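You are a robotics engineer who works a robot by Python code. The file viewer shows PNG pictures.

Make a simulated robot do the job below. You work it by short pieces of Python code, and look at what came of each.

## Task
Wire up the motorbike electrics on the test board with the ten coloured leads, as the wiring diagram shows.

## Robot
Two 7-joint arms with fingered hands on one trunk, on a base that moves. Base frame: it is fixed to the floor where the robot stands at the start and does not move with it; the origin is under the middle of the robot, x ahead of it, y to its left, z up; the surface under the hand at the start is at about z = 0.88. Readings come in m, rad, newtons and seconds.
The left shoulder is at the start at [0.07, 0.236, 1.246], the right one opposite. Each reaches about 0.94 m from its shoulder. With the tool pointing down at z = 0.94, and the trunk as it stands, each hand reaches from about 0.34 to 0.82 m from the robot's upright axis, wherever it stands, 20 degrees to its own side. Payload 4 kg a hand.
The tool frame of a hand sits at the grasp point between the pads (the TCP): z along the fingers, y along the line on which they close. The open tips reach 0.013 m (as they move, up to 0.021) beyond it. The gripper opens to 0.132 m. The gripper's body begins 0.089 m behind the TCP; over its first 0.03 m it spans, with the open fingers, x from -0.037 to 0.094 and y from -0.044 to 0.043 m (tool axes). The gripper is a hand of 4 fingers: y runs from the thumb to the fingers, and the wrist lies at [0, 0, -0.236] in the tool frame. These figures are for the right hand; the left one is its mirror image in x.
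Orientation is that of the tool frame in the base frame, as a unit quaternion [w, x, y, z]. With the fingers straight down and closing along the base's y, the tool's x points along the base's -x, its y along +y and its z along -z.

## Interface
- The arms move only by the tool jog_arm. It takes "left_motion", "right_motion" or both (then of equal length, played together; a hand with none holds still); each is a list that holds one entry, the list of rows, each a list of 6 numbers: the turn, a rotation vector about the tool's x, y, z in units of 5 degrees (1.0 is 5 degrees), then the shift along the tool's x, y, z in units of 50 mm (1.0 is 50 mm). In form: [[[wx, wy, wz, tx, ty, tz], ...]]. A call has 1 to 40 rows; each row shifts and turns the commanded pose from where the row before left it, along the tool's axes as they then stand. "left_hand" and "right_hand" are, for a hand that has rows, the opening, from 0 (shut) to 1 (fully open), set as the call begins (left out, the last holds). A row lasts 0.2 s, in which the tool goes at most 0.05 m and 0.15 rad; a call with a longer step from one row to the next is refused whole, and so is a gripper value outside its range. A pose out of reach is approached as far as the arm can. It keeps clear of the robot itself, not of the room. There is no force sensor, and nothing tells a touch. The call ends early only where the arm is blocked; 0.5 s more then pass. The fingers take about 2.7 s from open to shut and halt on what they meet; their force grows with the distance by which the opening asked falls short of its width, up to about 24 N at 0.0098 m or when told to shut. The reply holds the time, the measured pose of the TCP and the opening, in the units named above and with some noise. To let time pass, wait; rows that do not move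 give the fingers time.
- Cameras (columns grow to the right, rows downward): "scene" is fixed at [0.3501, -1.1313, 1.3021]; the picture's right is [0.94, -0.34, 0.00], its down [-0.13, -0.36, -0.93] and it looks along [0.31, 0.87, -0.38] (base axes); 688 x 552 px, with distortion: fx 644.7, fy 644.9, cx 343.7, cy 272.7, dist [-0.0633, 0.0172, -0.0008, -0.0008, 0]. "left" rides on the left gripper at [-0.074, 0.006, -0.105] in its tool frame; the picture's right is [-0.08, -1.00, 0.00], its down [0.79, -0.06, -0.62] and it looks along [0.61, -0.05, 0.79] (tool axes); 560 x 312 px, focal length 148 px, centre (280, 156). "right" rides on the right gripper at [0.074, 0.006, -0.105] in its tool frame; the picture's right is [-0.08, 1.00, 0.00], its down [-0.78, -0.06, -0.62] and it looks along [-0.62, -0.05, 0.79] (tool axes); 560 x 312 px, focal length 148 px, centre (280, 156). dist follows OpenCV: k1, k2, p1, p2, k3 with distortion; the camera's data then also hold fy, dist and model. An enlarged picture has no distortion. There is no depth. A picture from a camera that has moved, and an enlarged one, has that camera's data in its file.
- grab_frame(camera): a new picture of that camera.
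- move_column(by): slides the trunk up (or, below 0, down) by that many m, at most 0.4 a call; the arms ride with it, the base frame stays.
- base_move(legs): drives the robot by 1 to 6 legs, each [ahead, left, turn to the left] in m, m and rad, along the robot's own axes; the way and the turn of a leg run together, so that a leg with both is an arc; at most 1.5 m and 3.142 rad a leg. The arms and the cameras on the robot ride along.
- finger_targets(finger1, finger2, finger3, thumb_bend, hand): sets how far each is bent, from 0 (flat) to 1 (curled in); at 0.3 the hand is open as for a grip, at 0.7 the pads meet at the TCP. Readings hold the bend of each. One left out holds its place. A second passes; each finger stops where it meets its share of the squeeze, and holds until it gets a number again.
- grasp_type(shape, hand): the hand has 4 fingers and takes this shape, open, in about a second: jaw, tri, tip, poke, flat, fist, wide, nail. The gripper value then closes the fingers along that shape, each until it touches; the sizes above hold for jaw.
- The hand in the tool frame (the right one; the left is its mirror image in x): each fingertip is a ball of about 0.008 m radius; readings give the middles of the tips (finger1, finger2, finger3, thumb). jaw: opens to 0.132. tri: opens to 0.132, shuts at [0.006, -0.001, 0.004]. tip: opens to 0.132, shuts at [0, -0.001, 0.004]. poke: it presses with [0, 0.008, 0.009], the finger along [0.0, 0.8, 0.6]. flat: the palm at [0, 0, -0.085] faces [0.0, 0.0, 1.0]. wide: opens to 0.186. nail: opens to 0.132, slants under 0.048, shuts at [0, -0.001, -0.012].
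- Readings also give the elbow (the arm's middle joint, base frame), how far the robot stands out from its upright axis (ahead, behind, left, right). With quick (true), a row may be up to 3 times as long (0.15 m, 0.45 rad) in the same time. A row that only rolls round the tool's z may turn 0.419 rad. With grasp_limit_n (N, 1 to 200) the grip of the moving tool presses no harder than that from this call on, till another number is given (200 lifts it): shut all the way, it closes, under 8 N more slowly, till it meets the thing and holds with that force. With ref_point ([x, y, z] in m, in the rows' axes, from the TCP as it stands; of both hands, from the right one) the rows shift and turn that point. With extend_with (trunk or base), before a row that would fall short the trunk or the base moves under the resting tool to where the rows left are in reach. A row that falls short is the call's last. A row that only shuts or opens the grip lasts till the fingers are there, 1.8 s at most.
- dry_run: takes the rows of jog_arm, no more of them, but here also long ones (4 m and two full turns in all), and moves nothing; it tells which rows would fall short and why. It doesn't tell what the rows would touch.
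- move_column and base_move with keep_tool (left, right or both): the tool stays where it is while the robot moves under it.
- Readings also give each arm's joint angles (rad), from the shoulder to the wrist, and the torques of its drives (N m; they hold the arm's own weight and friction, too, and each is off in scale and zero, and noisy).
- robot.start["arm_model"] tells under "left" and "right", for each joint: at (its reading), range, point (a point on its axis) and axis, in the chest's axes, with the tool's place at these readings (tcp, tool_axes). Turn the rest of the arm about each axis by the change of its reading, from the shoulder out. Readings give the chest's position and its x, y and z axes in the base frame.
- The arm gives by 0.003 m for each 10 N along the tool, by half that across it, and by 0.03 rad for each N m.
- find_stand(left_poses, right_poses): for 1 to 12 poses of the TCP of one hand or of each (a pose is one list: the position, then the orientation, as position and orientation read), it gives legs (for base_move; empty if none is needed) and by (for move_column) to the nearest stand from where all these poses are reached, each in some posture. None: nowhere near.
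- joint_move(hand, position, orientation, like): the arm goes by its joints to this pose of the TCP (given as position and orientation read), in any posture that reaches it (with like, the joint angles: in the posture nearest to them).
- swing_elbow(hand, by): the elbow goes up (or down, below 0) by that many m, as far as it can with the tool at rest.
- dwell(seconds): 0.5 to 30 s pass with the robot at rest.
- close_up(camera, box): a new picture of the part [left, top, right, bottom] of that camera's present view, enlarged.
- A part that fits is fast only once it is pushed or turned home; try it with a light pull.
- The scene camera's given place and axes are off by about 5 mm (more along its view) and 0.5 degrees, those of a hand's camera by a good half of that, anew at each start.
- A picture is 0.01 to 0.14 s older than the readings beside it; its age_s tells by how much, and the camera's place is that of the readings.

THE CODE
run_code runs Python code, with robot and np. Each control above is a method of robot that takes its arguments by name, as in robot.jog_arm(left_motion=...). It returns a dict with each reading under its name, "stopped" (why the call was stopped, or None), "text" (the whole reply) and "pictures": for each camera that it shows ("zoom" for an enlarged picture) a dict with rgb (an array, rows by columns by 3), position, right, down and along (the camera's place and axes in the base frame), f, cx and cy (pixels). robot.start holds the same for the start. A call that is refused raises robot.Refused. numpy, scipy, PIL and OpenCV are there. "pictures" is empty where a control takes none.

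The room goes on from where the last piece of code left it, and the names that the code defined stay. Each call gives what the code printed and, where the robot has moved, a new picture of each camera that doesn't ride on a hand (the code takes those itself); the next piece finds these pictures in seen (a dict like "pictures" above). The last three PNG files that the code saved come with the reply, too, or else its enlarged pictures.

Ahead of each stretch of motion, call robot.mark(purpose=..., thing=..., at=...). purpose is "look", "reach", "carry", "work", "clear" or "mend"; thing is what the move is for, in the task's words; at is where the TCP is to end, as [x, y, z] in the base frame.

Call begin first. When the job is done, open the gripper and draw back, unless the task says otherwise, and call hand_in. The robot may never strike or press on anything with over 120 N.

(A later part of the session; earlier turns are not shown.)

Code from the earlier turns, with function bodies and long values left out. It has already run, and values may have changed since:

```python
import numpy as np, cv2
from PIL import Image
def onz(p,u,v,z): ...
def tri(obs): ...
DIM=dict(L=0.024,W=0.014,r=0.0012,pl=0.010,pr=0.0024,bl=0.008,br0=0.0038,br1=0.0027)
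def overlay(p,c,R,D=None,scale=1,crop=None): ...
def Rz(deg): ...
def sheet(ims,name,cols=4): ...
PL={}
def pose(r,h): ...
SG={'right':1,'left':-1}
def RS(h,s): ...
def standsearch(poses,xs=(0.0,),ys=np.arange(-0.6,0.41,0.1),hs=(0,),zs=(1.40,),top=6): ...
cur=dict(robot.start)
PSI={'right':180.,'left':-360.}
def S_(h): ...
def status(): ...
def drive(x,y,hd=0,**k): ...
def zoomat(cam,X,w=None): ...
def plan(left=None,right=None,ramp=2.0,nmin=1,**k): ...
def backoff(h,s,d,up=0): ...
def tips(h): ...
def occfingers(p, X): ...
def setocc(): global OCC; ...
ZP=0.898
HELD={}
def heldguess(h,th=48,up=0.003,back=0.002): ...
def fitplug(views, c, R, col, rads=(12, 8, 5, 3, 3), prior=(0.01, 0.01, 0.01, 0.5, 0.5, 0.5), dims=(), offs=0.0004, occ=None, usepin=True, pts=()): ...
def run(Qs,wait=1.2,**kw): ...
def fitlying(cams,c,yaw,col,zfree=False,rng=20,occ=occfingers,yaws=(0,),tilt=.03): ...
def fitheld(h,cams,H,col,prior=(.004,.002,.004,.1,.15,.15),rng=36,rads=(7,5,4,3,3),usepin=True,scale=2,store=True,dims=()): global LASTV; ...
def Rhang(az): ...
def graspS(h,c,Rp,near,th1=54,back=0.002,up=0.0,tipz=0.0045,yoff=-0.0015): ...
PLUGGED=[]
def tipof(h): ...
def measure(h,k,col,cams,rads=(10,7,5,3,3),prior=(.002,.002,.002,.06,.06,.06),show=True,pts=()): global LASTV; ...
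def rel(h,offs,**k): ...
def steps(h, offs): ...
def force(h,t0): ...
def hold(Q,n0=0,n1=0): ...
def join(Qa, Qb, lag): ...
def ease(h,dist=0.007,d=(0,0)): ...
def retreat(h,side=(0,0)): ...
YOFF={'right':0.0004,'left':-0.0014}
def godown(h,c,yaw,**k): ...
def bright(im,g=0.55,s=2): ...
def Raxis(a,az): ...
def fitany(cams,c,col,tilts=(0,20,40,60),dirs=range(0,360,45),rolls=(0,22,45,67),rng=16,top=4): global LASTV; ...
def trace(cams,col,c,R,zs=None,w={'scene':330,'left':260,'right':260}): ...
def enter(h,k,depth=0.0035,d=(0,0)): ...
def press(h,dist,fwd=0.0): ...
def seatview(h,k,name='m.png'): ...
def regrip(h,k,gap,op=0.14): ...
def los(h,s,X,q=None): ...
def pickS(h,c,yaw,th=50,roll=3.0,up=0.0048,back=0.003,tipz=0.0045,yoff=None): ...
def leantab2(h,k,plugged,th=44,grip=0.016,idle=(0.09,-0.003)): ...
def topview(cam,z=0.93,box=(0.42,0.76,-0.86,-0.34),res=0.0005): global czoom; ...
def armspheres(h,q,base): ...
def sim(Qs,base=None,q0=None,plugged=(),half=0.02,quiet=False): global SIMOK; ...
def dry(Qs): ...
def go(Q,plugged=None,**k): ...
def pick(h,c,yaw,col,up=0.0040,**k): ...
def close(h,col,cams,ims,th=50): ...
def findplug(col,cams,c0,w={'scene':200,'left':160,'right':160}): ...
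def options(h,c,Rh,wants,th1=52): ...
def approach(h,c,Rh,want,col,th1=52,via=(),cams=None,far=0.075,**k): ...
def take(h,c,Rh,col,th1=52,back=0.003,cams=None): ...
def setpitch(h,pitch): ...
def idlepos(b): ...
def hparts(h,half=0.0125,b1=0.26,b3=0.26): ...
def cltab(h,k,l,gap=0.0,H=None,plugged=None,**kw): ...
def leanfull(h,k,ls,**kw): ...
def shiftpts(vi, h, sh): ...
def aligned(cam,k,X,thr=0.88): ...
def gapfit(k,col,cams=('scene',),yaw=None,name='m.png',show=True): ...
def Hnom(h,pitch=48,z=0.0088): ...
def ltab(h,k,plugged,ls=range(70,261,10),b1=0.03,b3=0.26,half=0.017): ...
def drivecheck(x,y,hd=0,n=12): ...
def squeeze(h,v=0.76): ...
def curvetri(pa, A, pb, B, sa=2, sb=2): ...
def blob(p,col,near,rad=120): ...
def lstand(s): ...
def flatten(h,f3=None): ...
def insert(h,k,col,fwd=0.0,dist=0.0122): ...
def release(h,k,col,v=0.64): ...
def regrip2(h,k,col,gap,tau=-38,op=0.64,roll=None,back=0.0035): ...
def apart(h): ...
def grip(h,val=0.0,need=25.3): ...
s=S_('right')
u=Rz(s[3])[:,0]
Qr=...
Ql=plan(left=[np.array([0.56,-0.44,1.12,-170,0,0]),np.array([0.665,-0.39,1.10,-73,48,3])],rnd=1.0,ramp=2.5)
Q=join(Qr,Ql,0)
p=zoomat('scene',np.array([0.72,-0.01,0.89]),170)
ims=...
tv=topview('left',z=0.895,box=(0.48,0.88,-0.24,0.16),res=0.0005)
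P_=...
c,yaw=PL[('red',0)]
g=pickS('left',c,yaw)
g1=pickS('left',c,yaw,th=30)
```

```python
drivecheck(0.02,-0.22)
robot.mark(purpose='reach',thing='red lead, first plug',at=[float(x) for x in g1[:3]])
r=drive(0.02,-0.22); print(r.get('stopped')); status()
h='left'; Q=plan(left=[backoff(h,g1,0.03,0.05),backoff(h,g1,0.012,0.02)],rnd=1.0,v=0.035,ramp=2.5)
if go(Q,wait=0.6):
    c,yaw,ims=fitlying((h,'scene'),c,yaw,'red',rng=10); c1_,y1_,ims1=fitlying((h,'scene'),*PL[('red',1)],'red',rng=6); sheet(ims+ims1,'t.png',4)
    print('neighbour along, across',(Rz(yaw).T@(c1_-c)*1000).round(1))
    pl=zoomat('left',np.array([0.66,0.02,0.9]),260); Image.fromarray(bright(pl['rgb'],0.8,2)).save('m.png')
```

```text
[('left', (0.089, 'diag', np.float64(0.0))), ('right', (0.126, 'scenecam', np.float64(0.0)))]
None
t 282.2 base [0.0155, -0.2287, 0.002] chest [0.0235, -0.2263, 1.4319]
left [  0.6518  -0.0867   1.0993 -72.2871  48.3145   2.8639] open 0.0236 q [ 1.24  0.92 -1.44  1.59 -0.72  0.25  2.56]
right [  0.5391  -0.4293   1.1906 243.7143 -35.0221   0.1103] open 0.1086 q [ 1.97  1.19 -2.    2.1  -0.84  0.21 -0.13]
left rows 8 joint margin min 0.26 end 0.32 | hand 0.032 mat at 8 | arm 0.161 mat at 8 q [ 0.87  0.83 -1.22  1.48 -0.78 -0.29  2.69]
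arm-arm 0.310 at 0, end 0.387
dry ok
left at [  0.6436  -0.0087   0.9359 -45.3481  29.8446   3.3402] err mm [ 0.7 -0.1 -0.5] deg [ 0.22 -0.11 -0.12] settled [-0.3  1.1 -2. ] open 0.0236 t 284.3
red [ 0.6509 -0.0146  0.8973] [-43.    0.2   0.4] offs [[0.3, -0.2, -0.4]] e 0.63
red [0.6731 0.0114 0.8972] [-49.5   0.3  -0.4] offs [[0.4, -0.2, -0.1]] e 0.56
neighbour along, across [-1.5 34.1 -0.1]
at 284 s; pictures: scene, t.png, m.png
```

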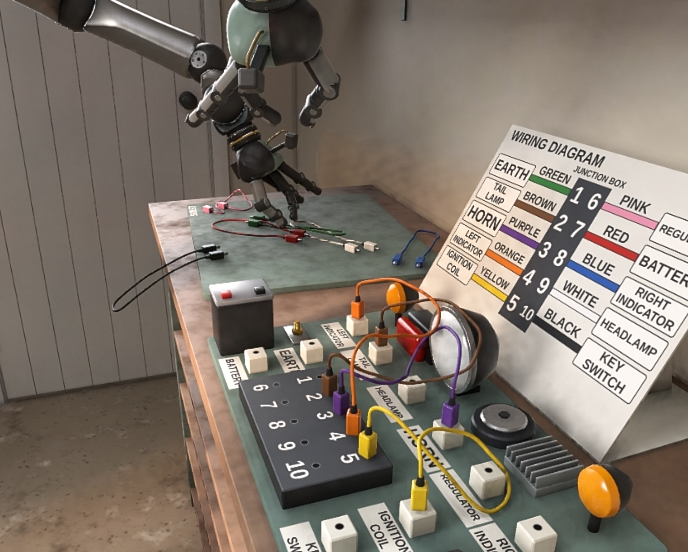

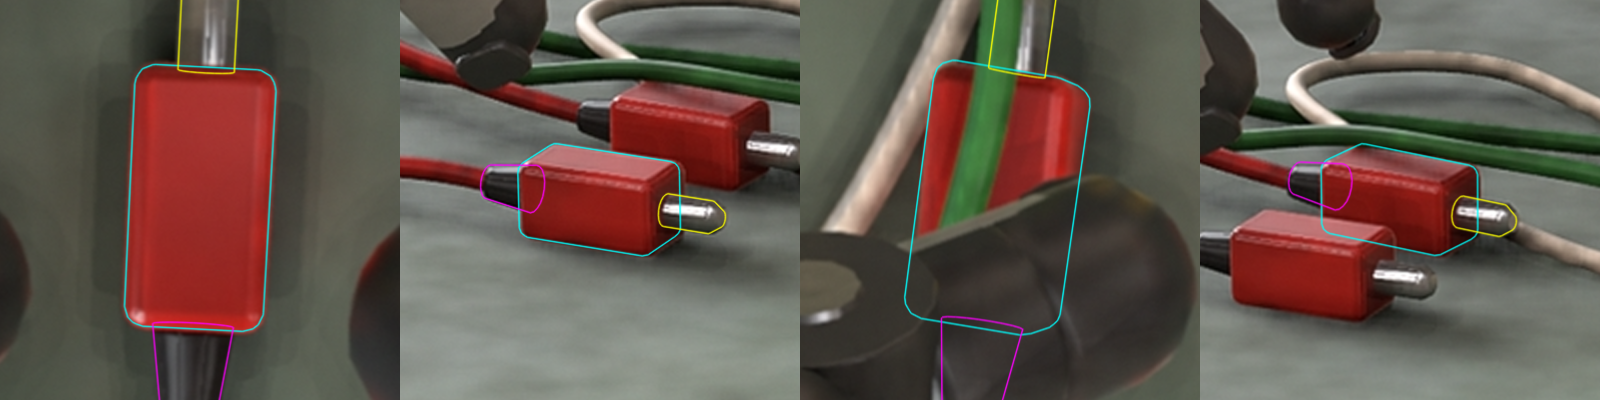

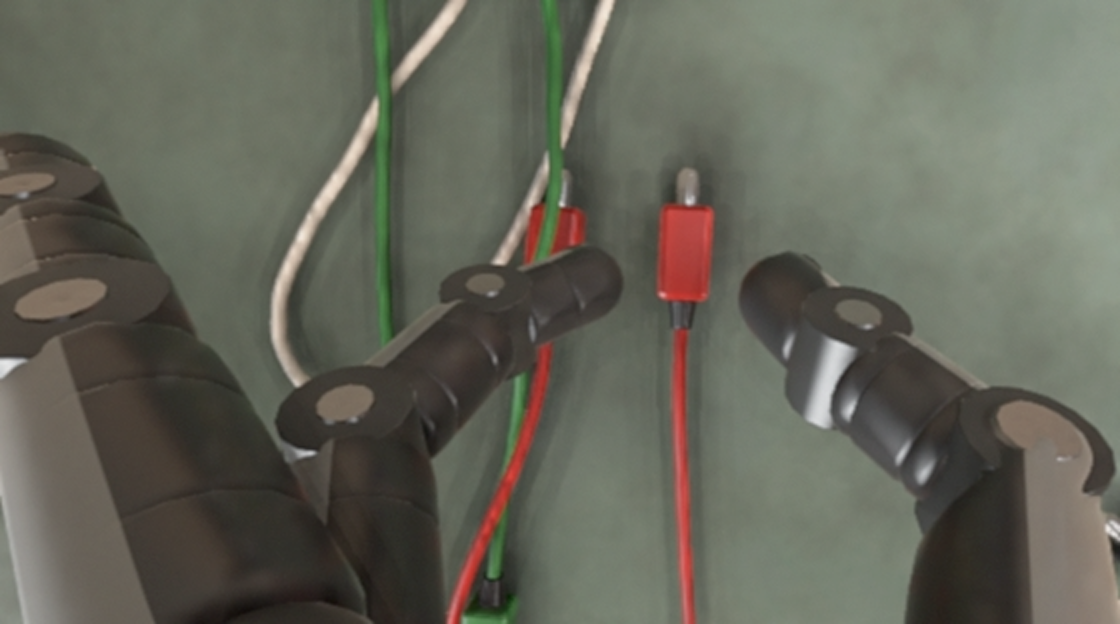

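```python
def slidepick(h,c,yaw,col,push=0.016,th0=22,th=50):
    yaw=yaw+360*np.round((PSI[h]-yaw)/360); n=Rz(yaw)[:,1]*SG[h]  # toward the thumb
    c=np.r_[c[:2],ZP]; A=pickS(h,c+n*0.002,yaw,th=th0,roll=2.0,up=0.0048); Bw=pickS(h,c+n*(push+0.005),yaw,th=th0+10,roll=2.5,up=0.0045); C=pickS(h,c+n*push,yaw,th=th,up=0.0040)
    robot.mark(purpose='reach',thing=col+' lead, first plug',at=[float(x) for x in C[:3]]); t0=np.array(cur[h+'_joint torques'])
    Q1=plan(**{h:[backoff(h,A,0.002,0.010),A]},v=0.012,rnd=0.3,ramp=1.5)[h]; Q2=plan(**{h:[Bw,C]},v=0.008,w=0.1,rnd=0.3,ramp=1.5,start=A)[h]
    Q={h:np.vstack([Q1,Q2[1:]])}
    if not go(Q,wait=0.6): return
    print('tips above mat mm',((tips(h)[:,2]-(ZP-DIM['W']/2))*1000).round(1),'force',force(h,t0))
    c2,y2,ims=fitlying((h,),c+n*push,yaw,col,rng=14,yaws=(-20,-10,0,10,20)); P,R=pose(cur,h); m=P+R@[0,YOFF[h],0.0045]; e=Rz(y2).T@(m-c2)*1000; print('pinch from the plug centre (along, across, up)',e.round(1),'yaw off %.1f'%(y2-yaw))
    p=zoomat('scene',c2); ims.append(p['rgb'][76:476,144:544]); sheet(ims,'t.png',2)
    return c2,y2,ims
print(SG, Rz(yaw)[:,1]*SG['left'], RS('left',S_('left'))[:,1])
c2,y2,ims=slidepick('left',c,yaw,'red')
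```

```text
{'right': 1, 'left': -1} [-0.6821 -0.7313 -0.    ] [0.6898 0.7222 0.0505]
left rows 11 joint margin min 0.23 end 0.65 | hand 0.001 mat at 11 | arm 0.088 mat at 11 q [ 0.47  0.84 -0.97  1.46 -0.37 -0.09  2.35]
arm-arm 0.380 at 3, end 0.403
dry ok
left at [  0.6361  -0.0219   0.9055 -46.7278  50.2084   4.9598] err mm [ 0.5 -0.3  1.3] deg [-0.15  0.3   0.3 ] settled [2.  1.4 0.4] open 0.024 t 286.9
tips above mat mm [45.1 13.2 10.4 10.8] force [-12.5   5.8   5.6]
red [ 0.6422 -0.025   0.8975] [-48.7   0.6  -2.8] offs [] e 0.66
pinch from the plug centre (along, across, up) [-2.9 -2.6  5.1] yaw off -5.7
at 288 s; pictures: scene, t.png
```

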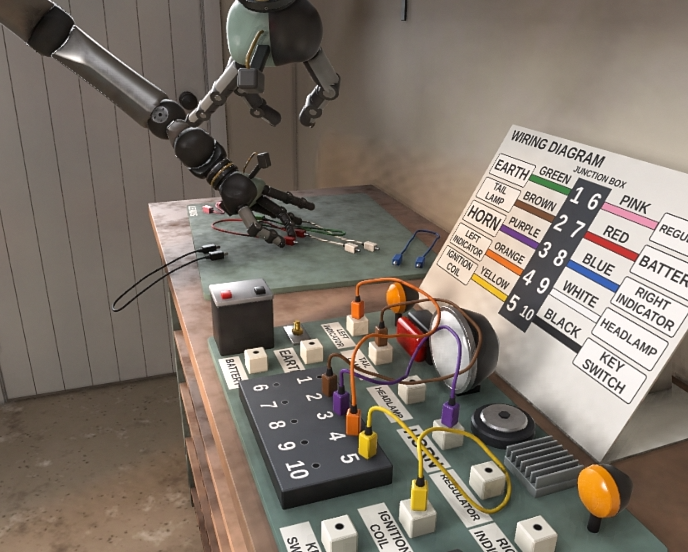

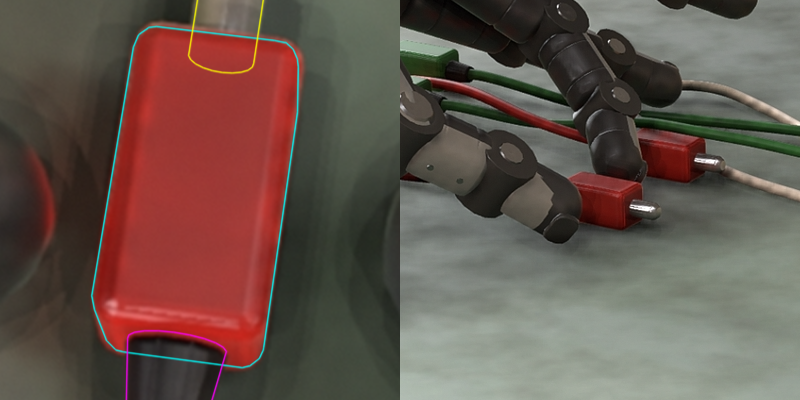

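```python
h='left'; g=pickS(h,np.r_[c2[:2],ZP],y2,th=49,roll=2.4,up=0.0036); s=S_(h); g[2]=s[2]-0.0003; print(g-s)
run({h:np.array([s,(s+g)/2,g])},wait=0.4); print('tips above mat mm',((tips(h)[:,2]-(ZP-DIM['W']/2))*1000).round(1))
squeeze(h); print('tips above mat mm',((tips(h)[:,2]-(ZP-DIM['W']/2))*1000).round(1))
ims=fitheld(h,(h,'scene'),heldguess(h,49,0.0042,0.003),'red'); sheet(ims,'t.png',2)
```

```text
[ 0.0022  0.002  -0.0003 -4.7018 -1.2662 -1.3045]
left at [  0.6384  -0.0204   0.9044 -51.205   48.7767   3.4193] err mm [ 0.1 -0.5 -0.8] deg [ 0.22 -0.17 -0.24] settled [ 1.1  1.4 -0. ] open 0.0235 t 288.6
tips above mat mm [42.2 11.6  8.3  9.2]
left [0.0, 0.68, 0.01, 0.67] tips [[-0.0003, 0.0114, 0.0028], [0.0003, -0.0138, 0.0036]] apart 25.2 t 289.7
tips above mat mm [42.1 12.1  8.2 10.1]
red left c [ 0.6418 -0.0233  0.8978] axis [ 0.6311 -0.7747 -0.0394] | in tool mm [1.7 0.5 7.9] pitch 50.9 side -2.4 offs [[0.3, -0.2, -0.1]] e 0.52 []
at 290 s; pictures: scene, t.png
```

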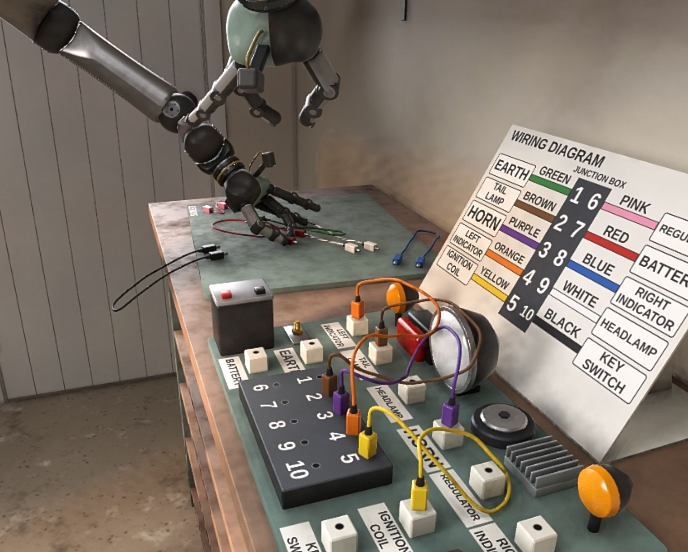

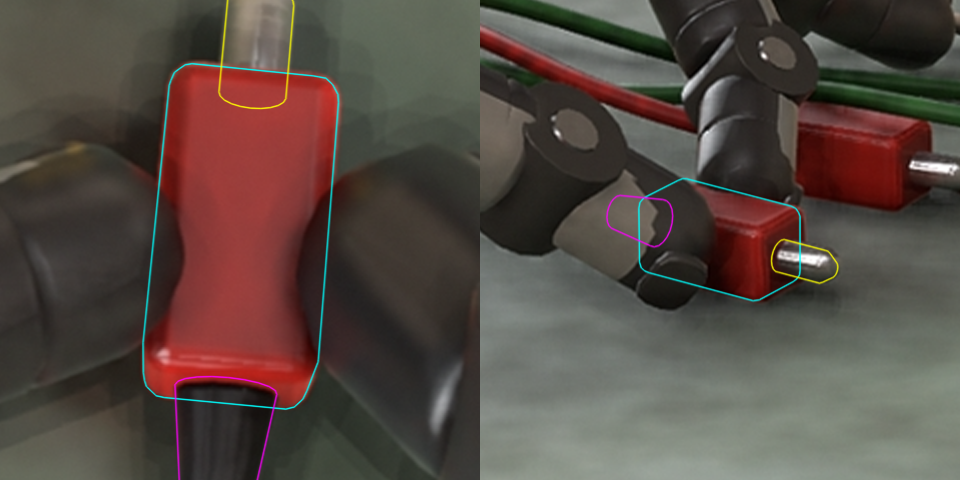

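```python
robot.mark(purpose='carry',thing='red lead',at=[0.59,-0.08,1.30])
s=S_(h); run(steps(h,[[0,0,0.004],[-0.002,0,0.014],[-0.005,0.002,0.028]]),wait=0.2)
ims=fitheld(h,(h,'scene'),HELD[h],'red'); grip(h,0.0,24.9); ims+=fitheld(h,(h,'scene'),HELD[h],'red'); sheet(ims,'t.png',4)
```

```text
left at [  0.6336  -0.0194   0.9305 -51.5331  48.6019   3.3943] err mm [ 0.6 -1.2 -1.7] deg [-0.36 -0.12 -0.11] settled [ 0.4 -0.2 -0.5] open 0.1046 t 291.5
red left c [ 0.6374 -0.0226  0.9246] axis [ 0.6293 -0.7766 -0.0298] | in tool mm [1.2 0.6 7.6] pitch 50.3 side -2.1 offs [[-0.0, -0.0, -0.0]] e 0.48 []
left open 0.0116 tips [[-0.0003, 0.0114, 0.0028], [-0.0003, -0.0118, 0.003]] t 292.4
left apart 23.2 [0.13, 0.69, 0.14, 0.67] t 292.4
red left c [ 0.6374 -0.0217  0.9256] axis [ 0.6158 -0.7875 -0.0272] | in tool mm [1.  1.  7.3] pitch 50.0 side -3.1 offs [[0.2, 0.0, 0.2]] e 0.37 []
at 292 s; pictures: scene, t.png
```

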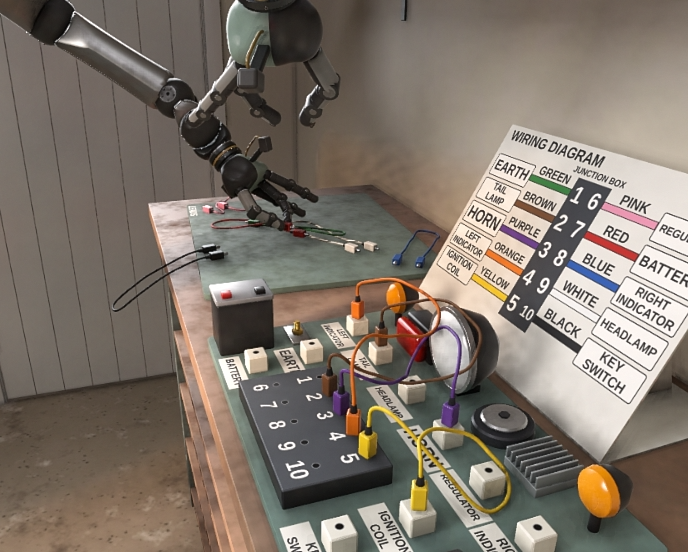

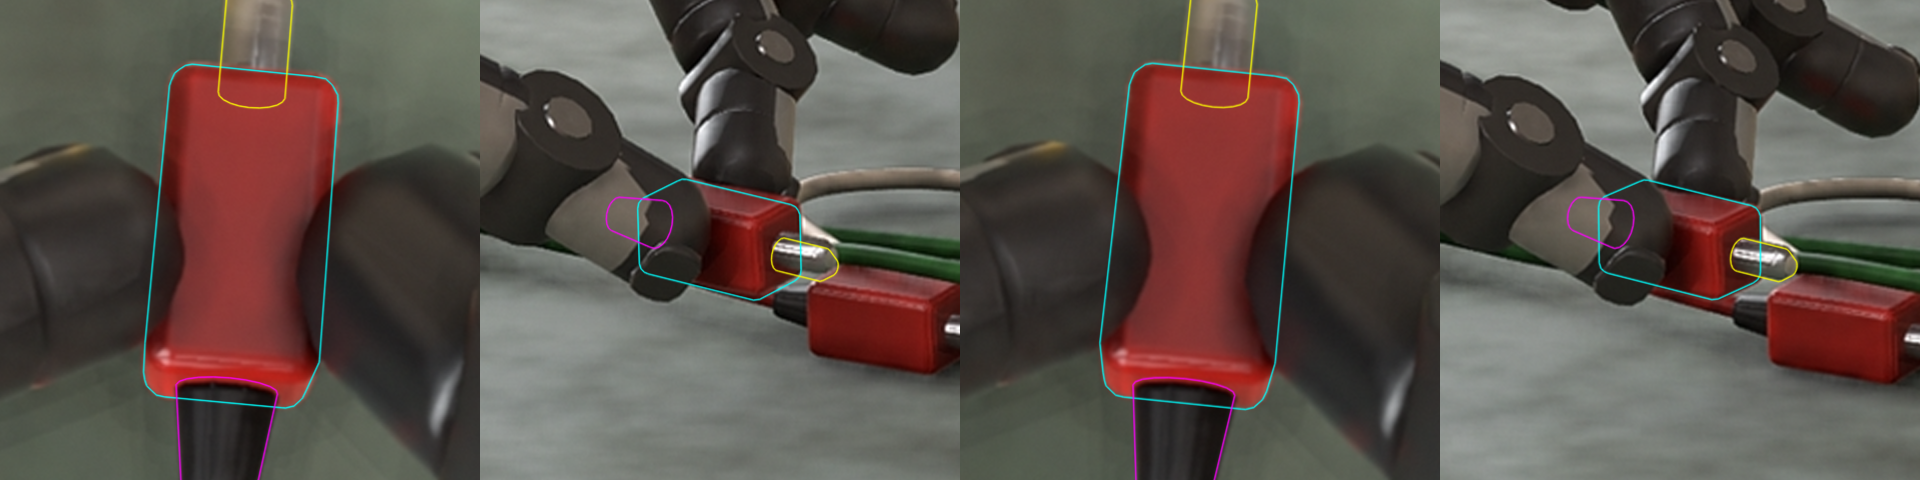

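```python
Q=plan(left=[np.array([0.615,0.01,1.07,-60,49,2]),np.array([0.625,-0.01,1.20,-70,49,0]),np.array([0.635,-0.065,1.29,-78,50,0])],rnd=1.0,v=0.032,ramp=2.5)
go(Q,wait=0.4)
p=zoomat('scene',np.array([0.66,0.02,0.94]),140); Image.fromarray(bright(p['rgb'],0.8,2)).save('m.png')
```

```text
left rows 15 joint margin min 0.25 end 0.25 | hand 0.021 mat at 0 | arm 0.118 mat at 0 q [ 1.43  0.92 -1.13  1.54 -1.22  0.48  2.53]
arm-arm 0.328 at 15, end 0.328
dry ok
left at [  0.6357  -0.0632   1.2913 -78.2928  50.0218   0.4728] err mm [0.7 1.8 1.3] deg [-0.29  0.02  0.47] settled [ 1.9  1.3 -0.7] open 0.0116 t 296.1
at 296 s; pictures: scene, m.png
```

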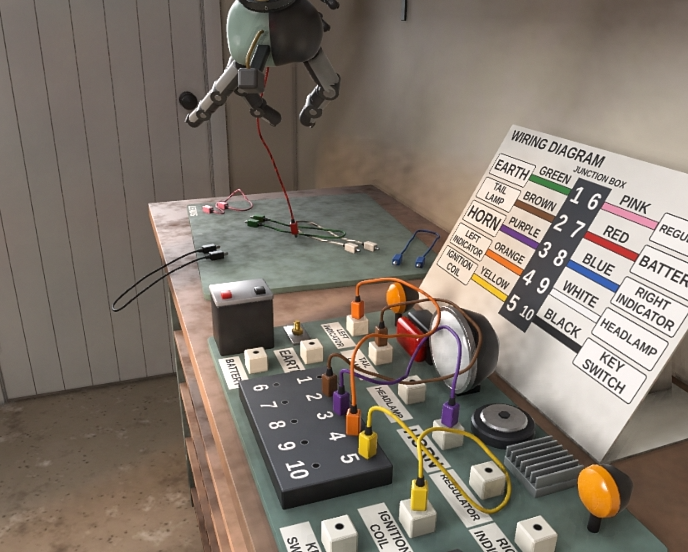

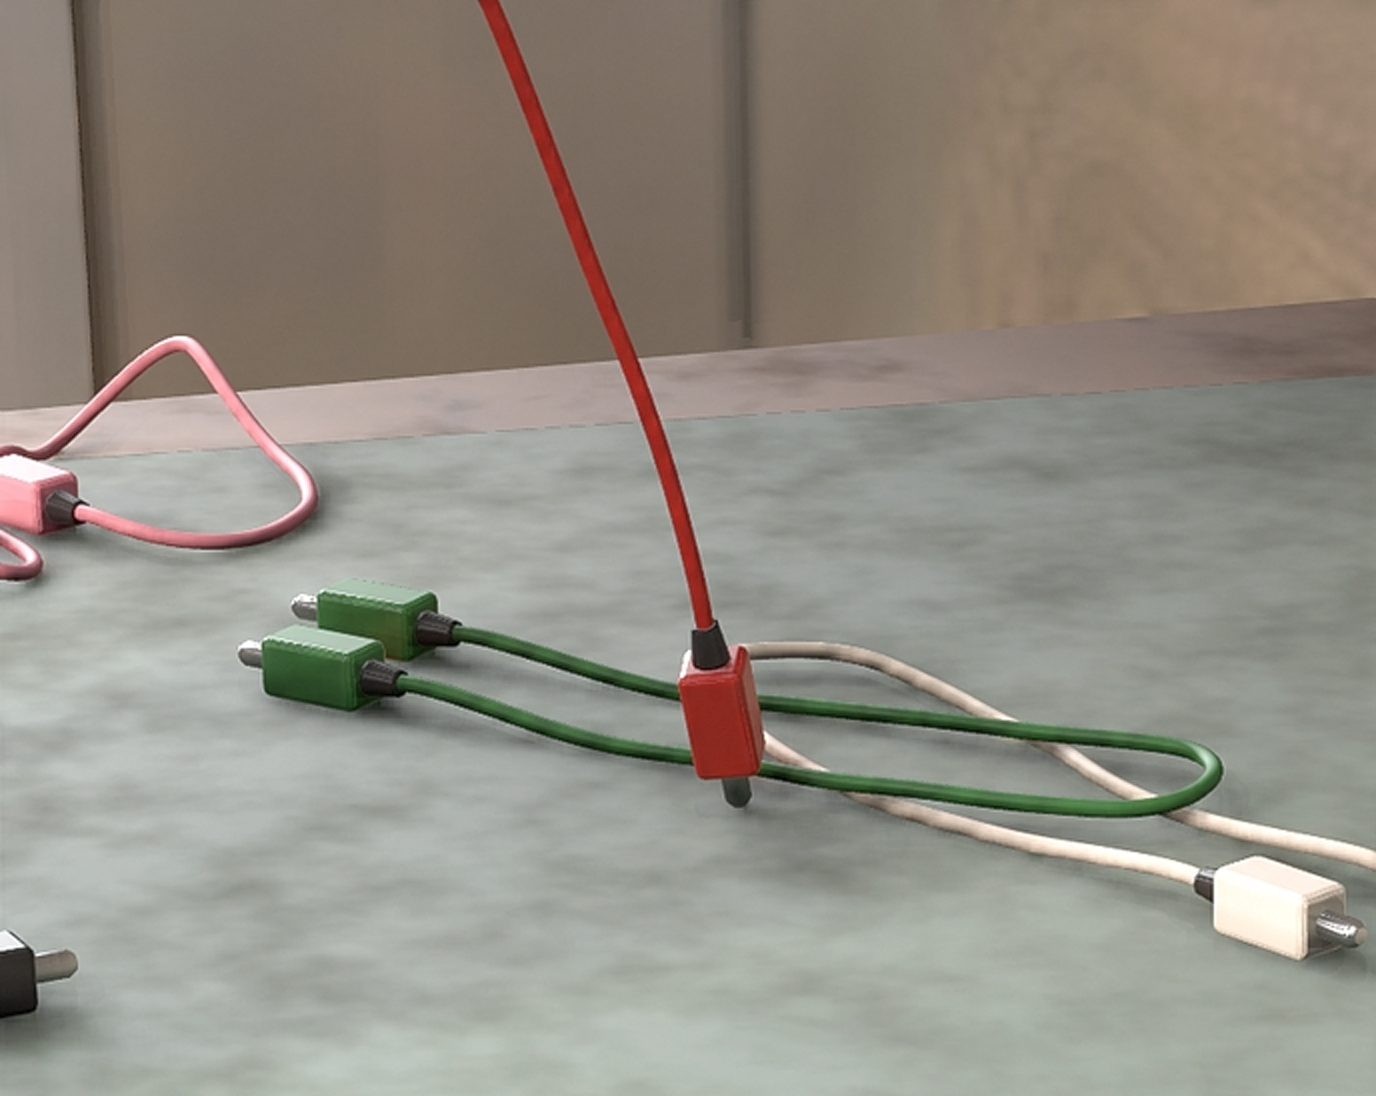

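```python
pin=onz(p,738/2,806/2,0.891); c=pin+[-0.002,-0.002,0.021]; print(pin)
c,Rh,ims=fitany(('scene','right'),c,'red',tilts=(0,15,30),rng=24); sheet(ims,'t.png',2); options('right',c,Rh,(200,245,290))
```

```text
[0.6649 0.0054 0.891 ]
[([0.21, 0.22, -0.95], 0.49), ([0.03, -0.46, -0.88], 0.54), ([0.2, 0.17, -0.96], 0.55), ([-0.06, -0.78, -0.63], 0.52)]
red c [ 0.6592 -0.0041  0.9141] axis [ 0.2084  0.2161 -0.9539] tilt 17 to az 46 face az -24 tip z over mat 2.5 offs [[-0.1, 0.0, -0.0]] e 0.49
200 [  0.655  -0.005   0.92  142.629 -42.233 -22.236] (np.float64(0.011613424968523677), 'mat') -1
245 [  0.657  -0.008   0.92  254.729 -53.907  10.536] (np.float64(-0.0016212844826412193), 'mat') 0.37
290 [  0.657  -0.008   0.92  254.729 -53.907  10.536] (np.float64(-0.0016212844826412193), 'mat') 0.37
at 296 s; pictures: t.png
```

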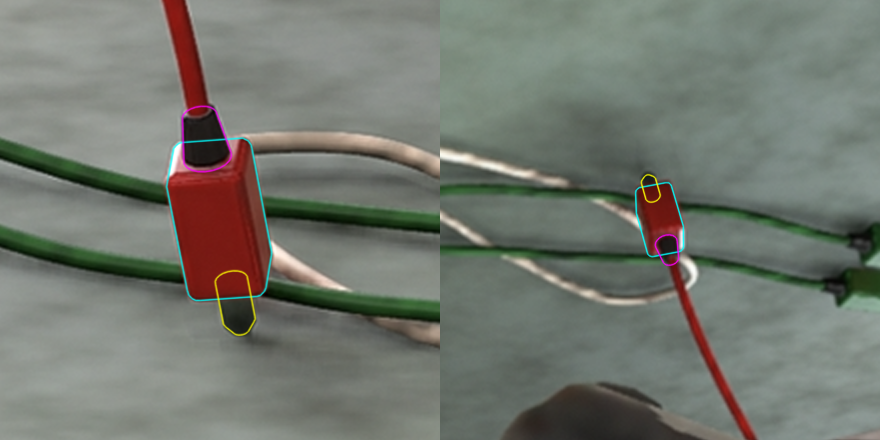

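```python
Ql=plan(left=[np.array([0.635,-0.095,1.322,-80,50,0]),np.array([0.63,-0.125,1.32,-80,50,0]),np.array([0.63,-0.12,1.296,-80,50,0])],rnd=0.6,v=0.012,ramp=2.0)
Qr=plan(right=[np.array([0.56,-0.30,1.09,244,-37,0]),np.array([0.565,-0.20,0.995,245,-38,0])],rnd=1.0,v=0.03,ramp=2.5)
robot.mark(purpose='reach',thing='red lead, second plug',at=[0.61,-0.085,0.92])
go(join(Ql,Qr,0),wait=1.0,right_hand=0.2)
X=np.array([0.61,-0.08,0.913]); pr=zoomat('right',X); ps=zoomat('scene',X); sheet([pr['rgb'],ps['rgb']],'t.png',2)
```

```text
left rows 13 joint margin min 0.32 end 0.35 | hand 0.090 shelf at 5 | arm 0.122 shelf at 5 q [ 1.51  0.86 -1.25  1.59 -1.11  0.47  2.66]
right rows 13 joint margin min 0.44 end 0.80 | hand 0.059 bat at 13 | arm 0.132 bat at 13 q [ 1.22  0.57 -1.71  1.72 -0.59 -0.25 -0.22]
arm-arm 0.185 at 11, end 0.188
dry ok
left at [  0.6288  -0.1205   1.2953 -79.7702  50.3146  -0.4164] err mm [-1.2 -0.5 -0.7] deg [ 0.23  0.31 -0.42] settled [ 2.  -0.5 -1.3] open 0.0116 t 300.1
right at [  0.5648  -0.1993   0.9977 244.9512 -37.8862  -0.3005] err mm [-0.2  0.7  2.7] deg [-0.05  0.11 -0.3 ] settled [ 0.6 -0.7  0. ] open 0.0252 t 300.1
at 300 s; pictures: scene, t.png
```

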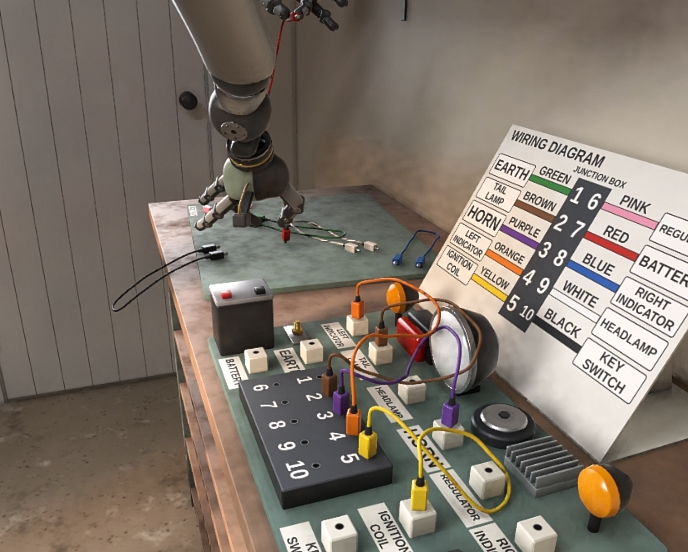

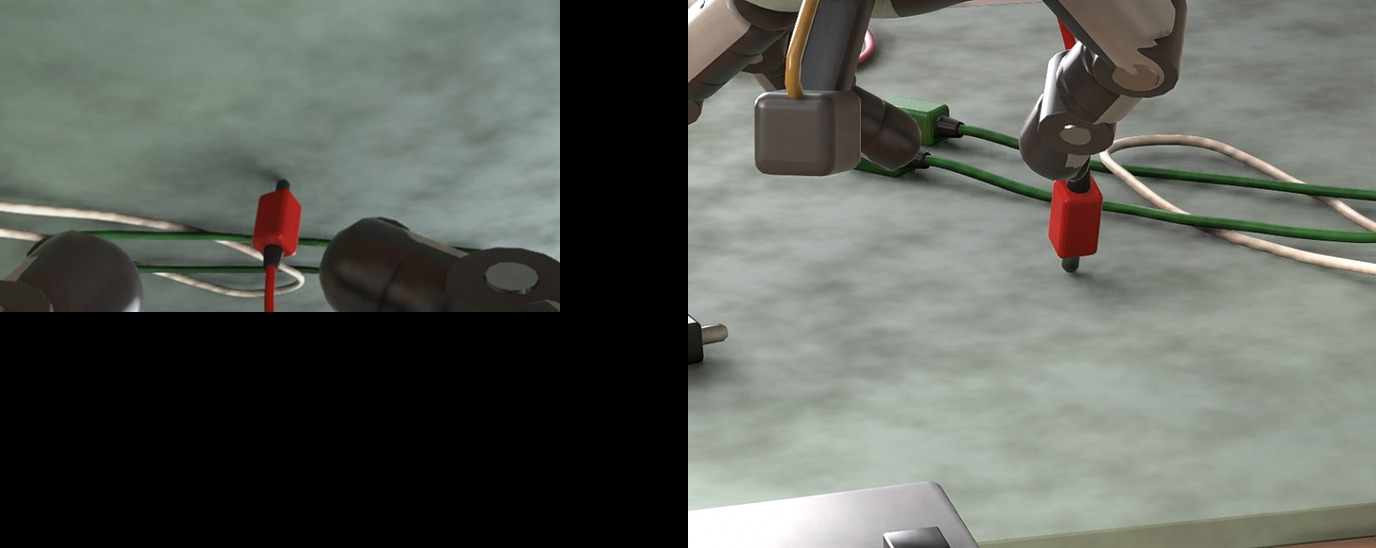

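```python
c=onz(ps,1071-688,271,0.891)+[0,0,0.021]; print(c, tri([(pr,277,222),(ps,1076-688,220)])[0])
c,Rh,ims=fitany(('scene','right'),c,'red',tilts=(0,15,30),rng=24); sheet(ims,'t.png',2); options('right',c,Rh,(200,245,290))
```

```text
[ 0.637 -0.021  0.912] [ 0.6379 -0.0256  0.9093]
[([-0.01, 0.37, -0.93], 0.34), ([-0.02, 0.35, -0.94], 0.32), ([-0.01, 0.35, -0.94], 0.36), ([-0.02, 0.34, -0.94], 0.39)]
red c [ 0.637  -0.0272  0.9112] axis [-0.0158  0.3525 -0.9357] tilt 21 to az 93 face az 93 tip z over mat 0.1 offs [[0.1, -0.1, -0.1]] e 0.32
200 [  0.634  -0.03    0.917 167.304 -35.233 -25.597] (np.float64(0.007176619173075426), 'mat') 0.33
245 [  0.638  -0.032   0.916 272.83  -58.664   0.118] (np.float64(0.0033410448172736945), 'mat') -1
290 [  0.638  -0.032   0.916 272.83  -58.664   0.118] (np.float64(0.0033410448172736945), 'mat') -1
at 300 s; pictures: t.png
```

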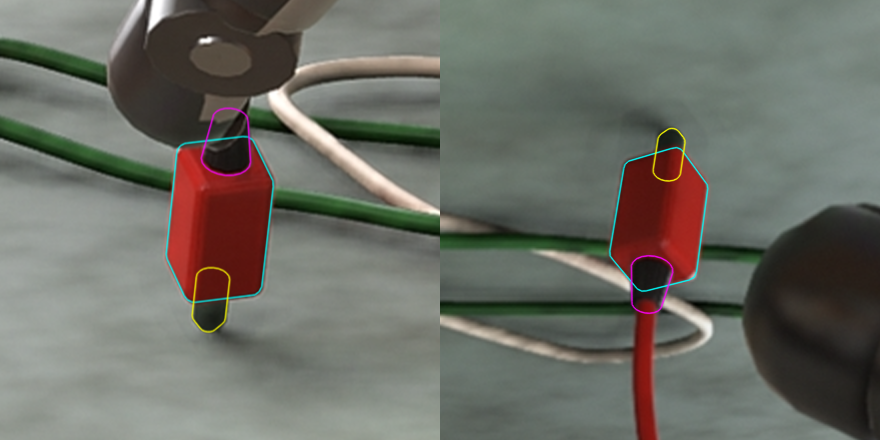

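```python
s=S_('left'); go(plan(left=[s+[0.01,0.045,0.014,-10,0,0]],v=0.02,ramp=1.5),wait=1.0)
c,Rh,ims=fitany(('scene','right'),c+[0,0.004,0.001],'red',tilts=(0,15,30),rng=24); sheet(ims,'t.png',2); options('right',c,Rh,(200,245,290))
```

```text
left rows 4 joint margin min 0.23 end 0.23 | hand 0.088 shelf at 4 | arm 0.085 shelf at 4 q [ 1.68  0.8  -1.46  1.31 -1.24  0.76  2.31]
arm-arm 0.184 at 0, end 0.226
dry ok
left at [  0.6387  -0.075    1.3104 -89.9195  50.2812  -0.0481] err mm [-0.2  0.5  1.2] deg [-0.15 -0.03  0.37] settled [ 0.9 -0.3  0.1] open 0.0115 t 301.2
[([-0.05, 0.14, -0.99], 0.36), ([0.05, 0.41, -0.91], 0.67), ([-0.08, 0.07, -0.99], 0.34), ([-0.06, 0.15, -0.99], 0.35)]
red c [ 0.6368 -0.0226  0.9162] axis [-0.0772  0.0712 -0.9945] tilt 6 to az 137 face az 173 tip z over mat 3.8 offs [[-0.0, -0.0, -0.0]] e 0.34
200 [  0.634  -0.023   0.923 170.547 -33.026  -4.185] (np.float64(0.018446912042544325), 'mat') -1
245 [  0.637  -0.026   0.923 258.811 -41.336  -6.526] (np.float64(0.017942360024015266), 'mat') 0.14
290 [  0.637  -0.026   0.923 258.811 -41.336  -6.526] (np.float64(0.017942360024015266), 'mat') 0.14
at 302 s; pictures: scene, t.png
```

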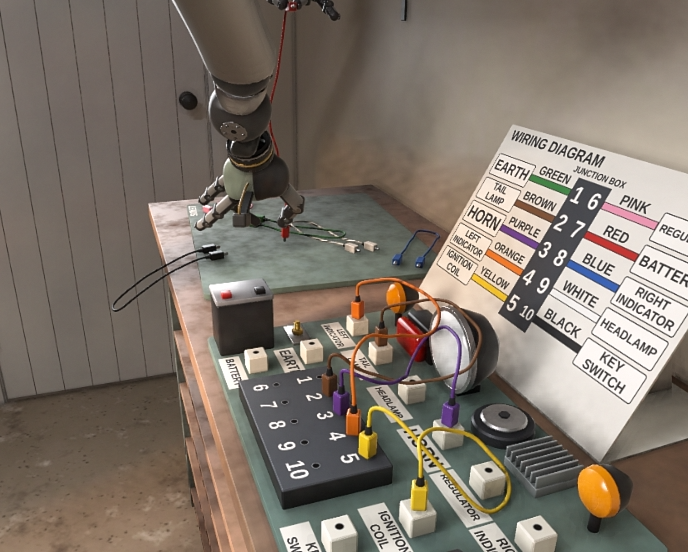

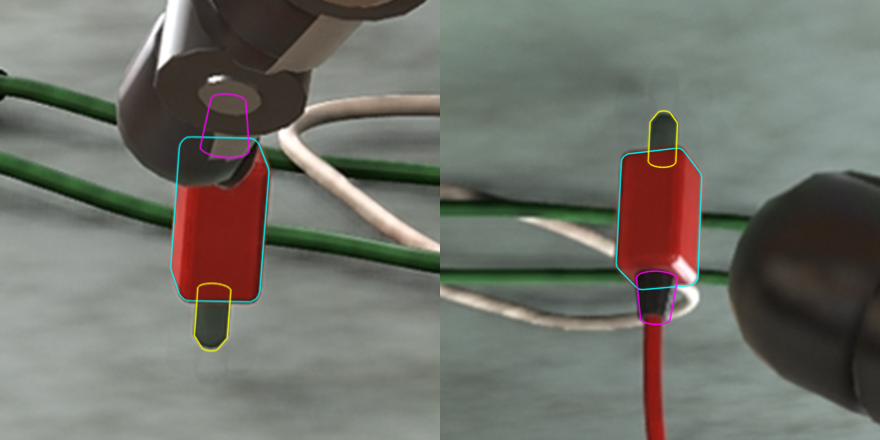

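```python
Rl=Rhang(256); options('right',c,Rl,(256,))
c,Rh=approach('right',c,Rl,256,'red',cams=('right','scene'),far=0.07)
```

```text
256 [  0.636  -0.025   0.923 256.    -38.      0.   ] (np.float64(0.018008364387288797), 'mat') 0.24
right rows 9 joint margin min 0.39 end 0.39 | hand 0.026 mat at 9 | arm 0.135 bat at 0 q [ 1.18 -0.01 -1.79  0.88 -0.56  0.11 -0.44]
arm-arm 0.139 at 9, end 0.139
dry ok
right at [  0.631   -0.0514   0.93   256.0972 -37.856    0.3707] err mm [ 1.3  1.1 -0.8] deg [0.1  0.14 0.37] settled [-0.3  1.2 -0.2] open 0.0252 t 304.7
tri [0.6539 0.0406 0.8952] [0.0002 0.0002]
[(6, np.float64(0.6))]
red c [0.6479 0.0167 0.9022] axis [-0.0807  0.1202 -0.9895] az -84.3 offs [[-0.7, 0.3, 0.2]] e 0.60
at 305 s; pictures: scene, t.png
```

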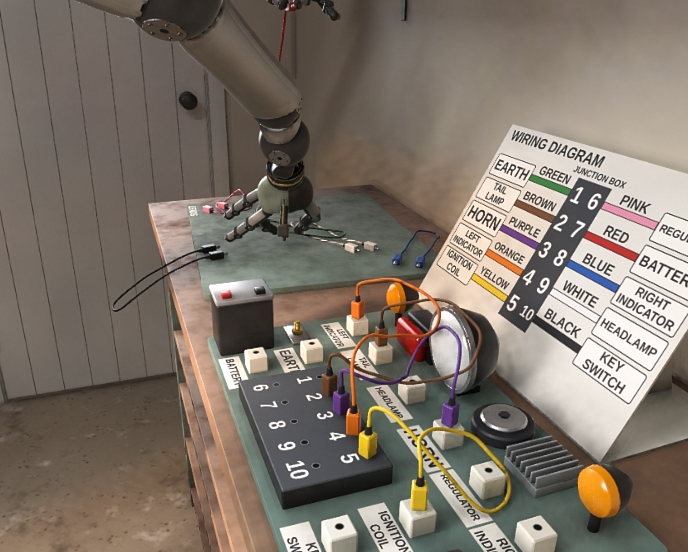

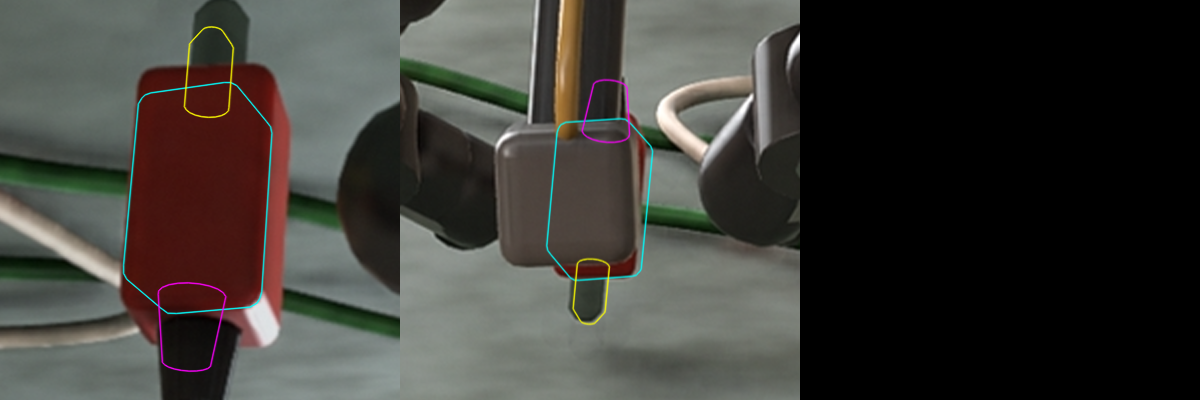

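```python
c0=np.array([0.6368,-0.0226,0.9162]); setocc(); V=[zoomat(k,c0) for k in('right','left')]
Rt=Raxis(np.array([-0.077,0.071,-0.9945]),263)
c,Rh,D,O,e=fitplug(V,c0,Rt,'red',rads=(16,12,8,5,3,3),prior=(.008,.008,.008,.2,.2,.2),occ=occfingers); print(c,Rh[:,0],np.degrees(np.arctan2(Rh[1,2],Rh[0,2])),O,e)
sheet([overlay(p,c+o,Rh,scale=2,crop=500) for p,o in zip(V,O)],'t.png',2)
```

```text
[ 0.6365 -0.0184  0.9157] [-0.0719  0.1241 -0.9897] -96.01054722365971 [array([0., 0., 0.]), array([0.0001, 0.0001, 0.    ])] 0.3606574711653689
at 305 s; pictures: t.png
```

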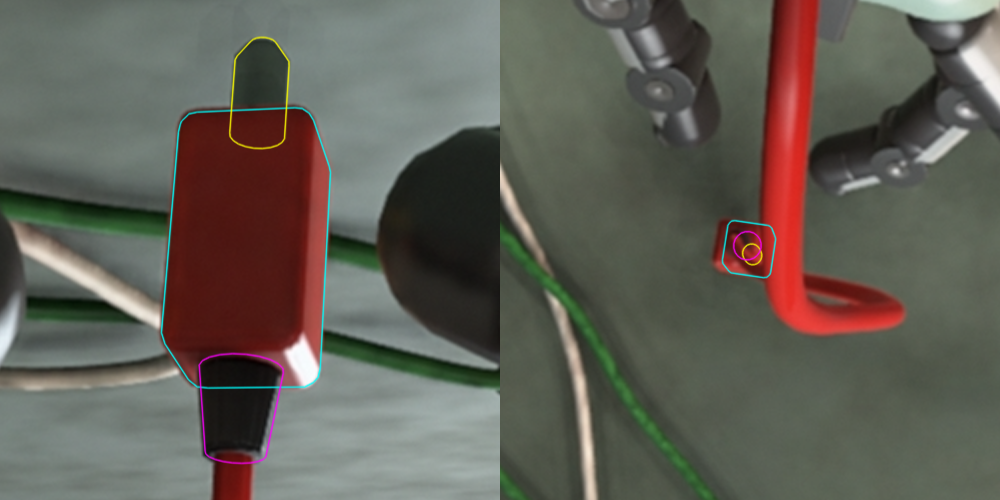

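```python
def refit(cams,c,R,col,rads=(12,8,5,3,3),prior=(.006,.006,.006,.2,.2,.2)):
    setocc(); V=[zoomat(k,c) for k in cams]; c1,R1,D,O,e=fitplug(V,c,R,col,rads=rads,prior=prior,occ=occfingers)
    print(col,c1,'axis',R1[:,0].round(3),'az %.0f e %.2f'%(np.degrees(np.arctan2(R1[1,2],R1[0,2])),e)); return c1,R1,[overlay(p,c1+o,R1,scale=2,crop=440) for p,o in zip(V,O)]
def take2(h,c,Rh,col,ori,cams,back=0.0035,tol=0.0026):
    g=np.r_[0,0,0,ori]; aim=c-Rh[:,0]*back; g[:3]=aim-RS(h,g)@[0,YOFF[h],0.004]
    robot.mark(purpose='reach',thing=col+' lead, second plug',at=[float(x) for x in g[:3]])
    if not go(plan(**{h:[g]},v=0.012,ramp=1.5),wait=0.6): return
    c2,R2,ims=refit(cams,c,Rh,col); P,R=pose(cur,h); err=R.T@(c2-R2[:,0]*back-P)-[0,YOFF[h],0.004]; print('plug off the aim, tool mm',(err*1000).round(1))
    if np.abs(err[[0,2]]).max()<tol and abs(err[1])<0.005:
        grip(h,0.0); ims+=fitheld(h,cams,(R.T@(c2-P),R.T@R2),col,rng=24)
    else: print('NOT CLOSED')
    sheet(ims,'t.png',len(ims)); return c2,R2
c,Rh=take2('right',c,Rh,'red',(257,-43,-2),('right','left'))
```

```text
right rows 96 joint margin min -0.64 end -0.64 | hand -0.103 bench at 21 | arm -0.076 bench at 24 q [-0.01 -0.39 -1.21  0.04  0.01  0.4  -1.8 ]
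  ARM NEAR [ 0.141  0.137  0.127  0.117  0.108  0.098  0.088  0.078  0.068  0.058  0.048  0.038  0.028  0.018  0.008 -0.002 -0.012 -0.022 -0.031 -0.041 -0.051
 -0.052 -0.062 -0.071 -0.076 -0.067 -0.057 -0.046 -0.044 -0.036 -0.025 -0.005 -0.004  0.004  0.007  0.025  0.103  0.031  0.05   0.049  0.064  0.093
  0.115  0.122  0.121  0.125  0.128  0.131  0.135  0.139  0.144  0.148  0.152  0.156  0.16   0.164  0.168  0.171  0.175  0.178  0.182  0.185  0.188
  0.192  0.195  0.198  0.201  0.204  0.207  0.21   0.212  0.215  0.217  0.22   0.222  0.225  0.227  0.229  0.232  0.234  0.236  0.238  0.24   0.243
  0.245  0.247  0.249  0.251  0.253  0.254  0.256  0.258  0.259  0.261  0.263  0.264  0.265]
arm-arm 0.138 at 0, end 0.367
Traceback (most recent call last):
  File "code191", line 13, in <module>
    c,Rh=take2('right',c,Rh,'red',(257,-43,-2),('right','left'))
         ~~~~~^^^^^^^^^^^^^^^^^^^^^^^^^^^^^^^^^^^^^^^^^^^^^^^^^^
  File "code191", line 7, in take2
    if not go(plan(**{h:[g]},v=0.012,ramp=1.5),wait=0.6): return
           ~~^^^^^^^^^^^^^^^^^^^^^^^^^^^^^^^^^^^^^^^^^^^
  File "code97", line 29, in go
    sim(Q,plugged=PLUGGED if plugged is None else plugged); ok=dry(Q) and SIMOK
                                                               ~~~^^^
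  File "code97", line 27, in dry
    r=robot.dry_run(**kw); ok='every row is in reach' in r['text']; print('dry ok' if ok else 'dry: '+r['text'][:600]); return ok
Refused: the rows must be a list of 1 to 40 entries
at 305 s; pictures: none, as the robot has not moved
```

```python
def take2(h,c,Rh,col,ori,cams,back=0.0035,tol=0.0026):
    g=np.r_[0.,0.,0.,np.array(ori,float)]; aim=c-Rh[:,0]*back; g[:3]=aim-RS(h,g)@[0,YOFF[h],0.004]; assert np.linalg.norm(g[:3]-S_(h)[:3])<0.08
    robot.mark(purpose='reach',thing=col+' lead, second plug',at=[float(x) for x in g[:3]])
    if not go(plan(**{h:[g]},v=0.012,ramp=1.5),wait=0.6): return c,Rh
    c2,R2,ims=refit(cams,c,Rh,col); P,R=pose(cur,h); err=R.T@(c2-R2[:,0]*back-P)-[0,YOFF[h],0.004]; print('plug off the aim, tool mm',(err*1000).round(1))
    if np.abs(err[[0,2]]).max()<tol and abs(err[1])<0.005:
        grip(h,0.0); ims+=fitheld(h,cams,(R.T@(c2-P),R.T@R2),col,rng=24)
    else: print('NOT CLOSED')
    sheet(ims,'t.png',len(ims)); return c2,R2
c,Rh=take2('right',c,Rh,'red',(257,-43,-2),('right','left'))
```

```text
right rows 4 joint margin min 0.29 end 0.29 | hand 0.018 mat at 4 | arm 0.122 mat at 4 q [ 1.15 -0.12 -1.87  0.68 -0.44  0.3  -0.44]
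arm-arm 0.138 at 0, end 0.143
dry ok
right at [  0.6369  -0.0235   0.9223 256.7381 -42.9272  -2.457 ] err mm [ 0.2 -1.9  0.2] deg [-0.26  0.07 -0.46] settled [-0.1 -1.5  0.5] open 0.0252 t 306.5
red [ 0.637  -0.0176  0.9147] axis [-0.076  0.125 -0.989] az -94 e 0.44
plug off the aim, tool mm [-1.2  0.2  2.7]
NOT CLOSED
at 307 s; pictures: scene, t.png
```

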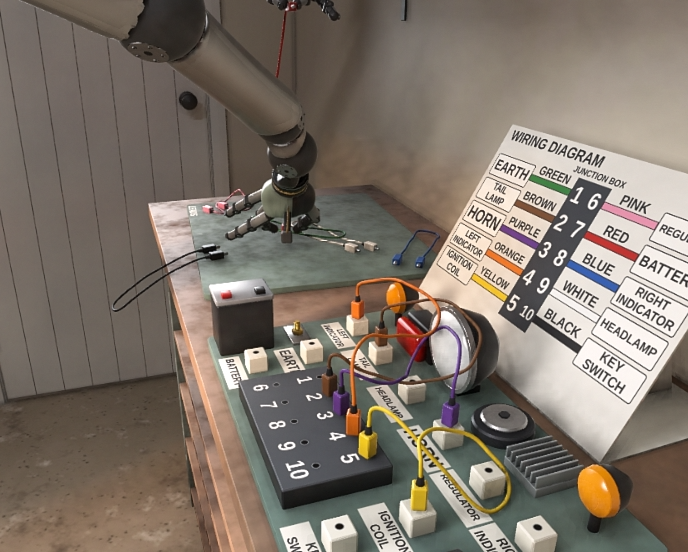

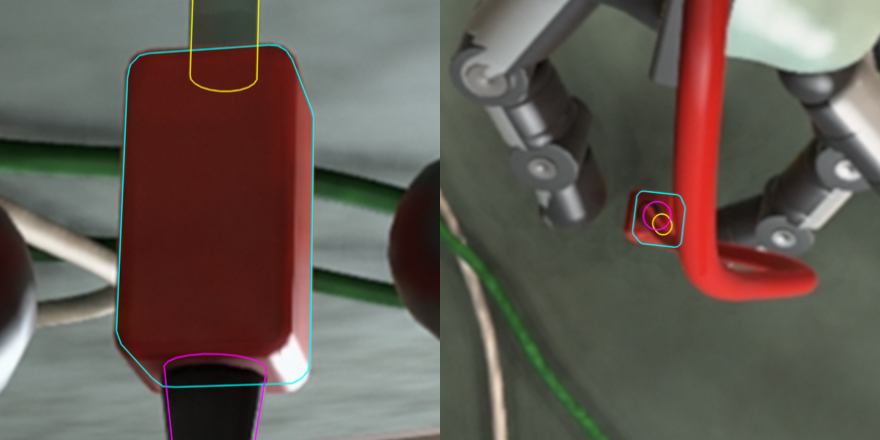

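```python
h='right'; P,R=pose(cur,h); d=R@np.array([-0.001,0,0.0024]); run(steps(h,[d]),wait=0.2); grip(h,0.0)
P,R=pose(cur,h); ims=fitheld(h,('right','left'),(R.T@(c-P),R.T@Rh),'red',rng=24); sheet(ims,'t.png',2)
print('--'); 
for hh,k,ls in(('left','7',range(120,165,10)),('right','BAT',range(100,135,5)),('right','7',range(130,185,10))): leanfull(hh,k,ls,half=0.017,plugged=PLUGGED+['7','BAT']); print()
```

```text
right at [  0.6382  -0.0204   0.9206 256.7338 -43.0425  -2.4353] err mm [ 0.9  0.8 -0.7] deg [-0.   -0.12  0.02] settled [ 0.9  0.  -0.4] open 0.0252 t 307.3
right open 0.0109 tips [[0.0009, 0.0113, 0.0037], [0.0002, -0.0119, 0.0023]] t 308.8
right apart 23.3 [0.13, 0.68, 0.11, 0.67] t 308.8
red right c [ 0.6377 -0.0182  0.9147] axis [ 0.0085  0.127  -0.9919] | in tool mm [ 2.7 -0.4  5.9] pitch 54.1 side -0.9 offs [[0.1, 0.1, 0.0]] e 0.45 []
--
left 7 120 f2 6jb th 3jb f1 25board f3 32jb body 20bat
left 7 130 f2 6jb th 3jb f1 22board f3 27jb body 44bat
left 7 140 f2 6jb th 3jb f1 19board f3 25jb body 56pBAT
left 7 150 f2 6jb th 3jb f1 12jb f3 25jb body 66jb
left 7 160 f2 6jb th 3jb f1 2jb f3 25jb body 68jb

right BAT 100 f2 8sBAT th 7sBAT f1 31board f3 28bat body 18p7
right BAT 105 f2 8sBAT th 7sBAT f1 31board f3 23bat body 26p7
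right BAT 110 f2 8sBAT th 7sBAT f1 30board f3 19bat body 34p7
right BAT 115 f2 7sBAT th 7sBAT f1 29board f3 14bat body 43p7
right BAT 120 f2 7sBAT th 7sBAT f1 28board f3 10bat body 52jb
right BAT 125 f2 7sBAT th 6sBAT f1 26board f3 6bat body 56jb
right BAT 130 f2 7sBAT th 6sBAT f1 24board f3 1bat body 61jb

right 7 130 f2 7jb th 5jb f1 21board f3 24jb body 58jb
right 7 140 f2 7jb th 5jb f1 17board f3 26jb body 67jb
right 7 150 f2 7jb th 5jb f1 8jb f3 24pBAT body 72jb
right 7 160 f2 7jb th 5jb f1 4jb f3 18pBAT body 73jb
right 7 170 f2 7jb th 5jb f1 8jb f3 20pBAT body 74jb
right 7 180 f2 7jb th 5jb f1 12jb f3 28jb body 74jb
at 309 s; pictures: scene, t.png
```

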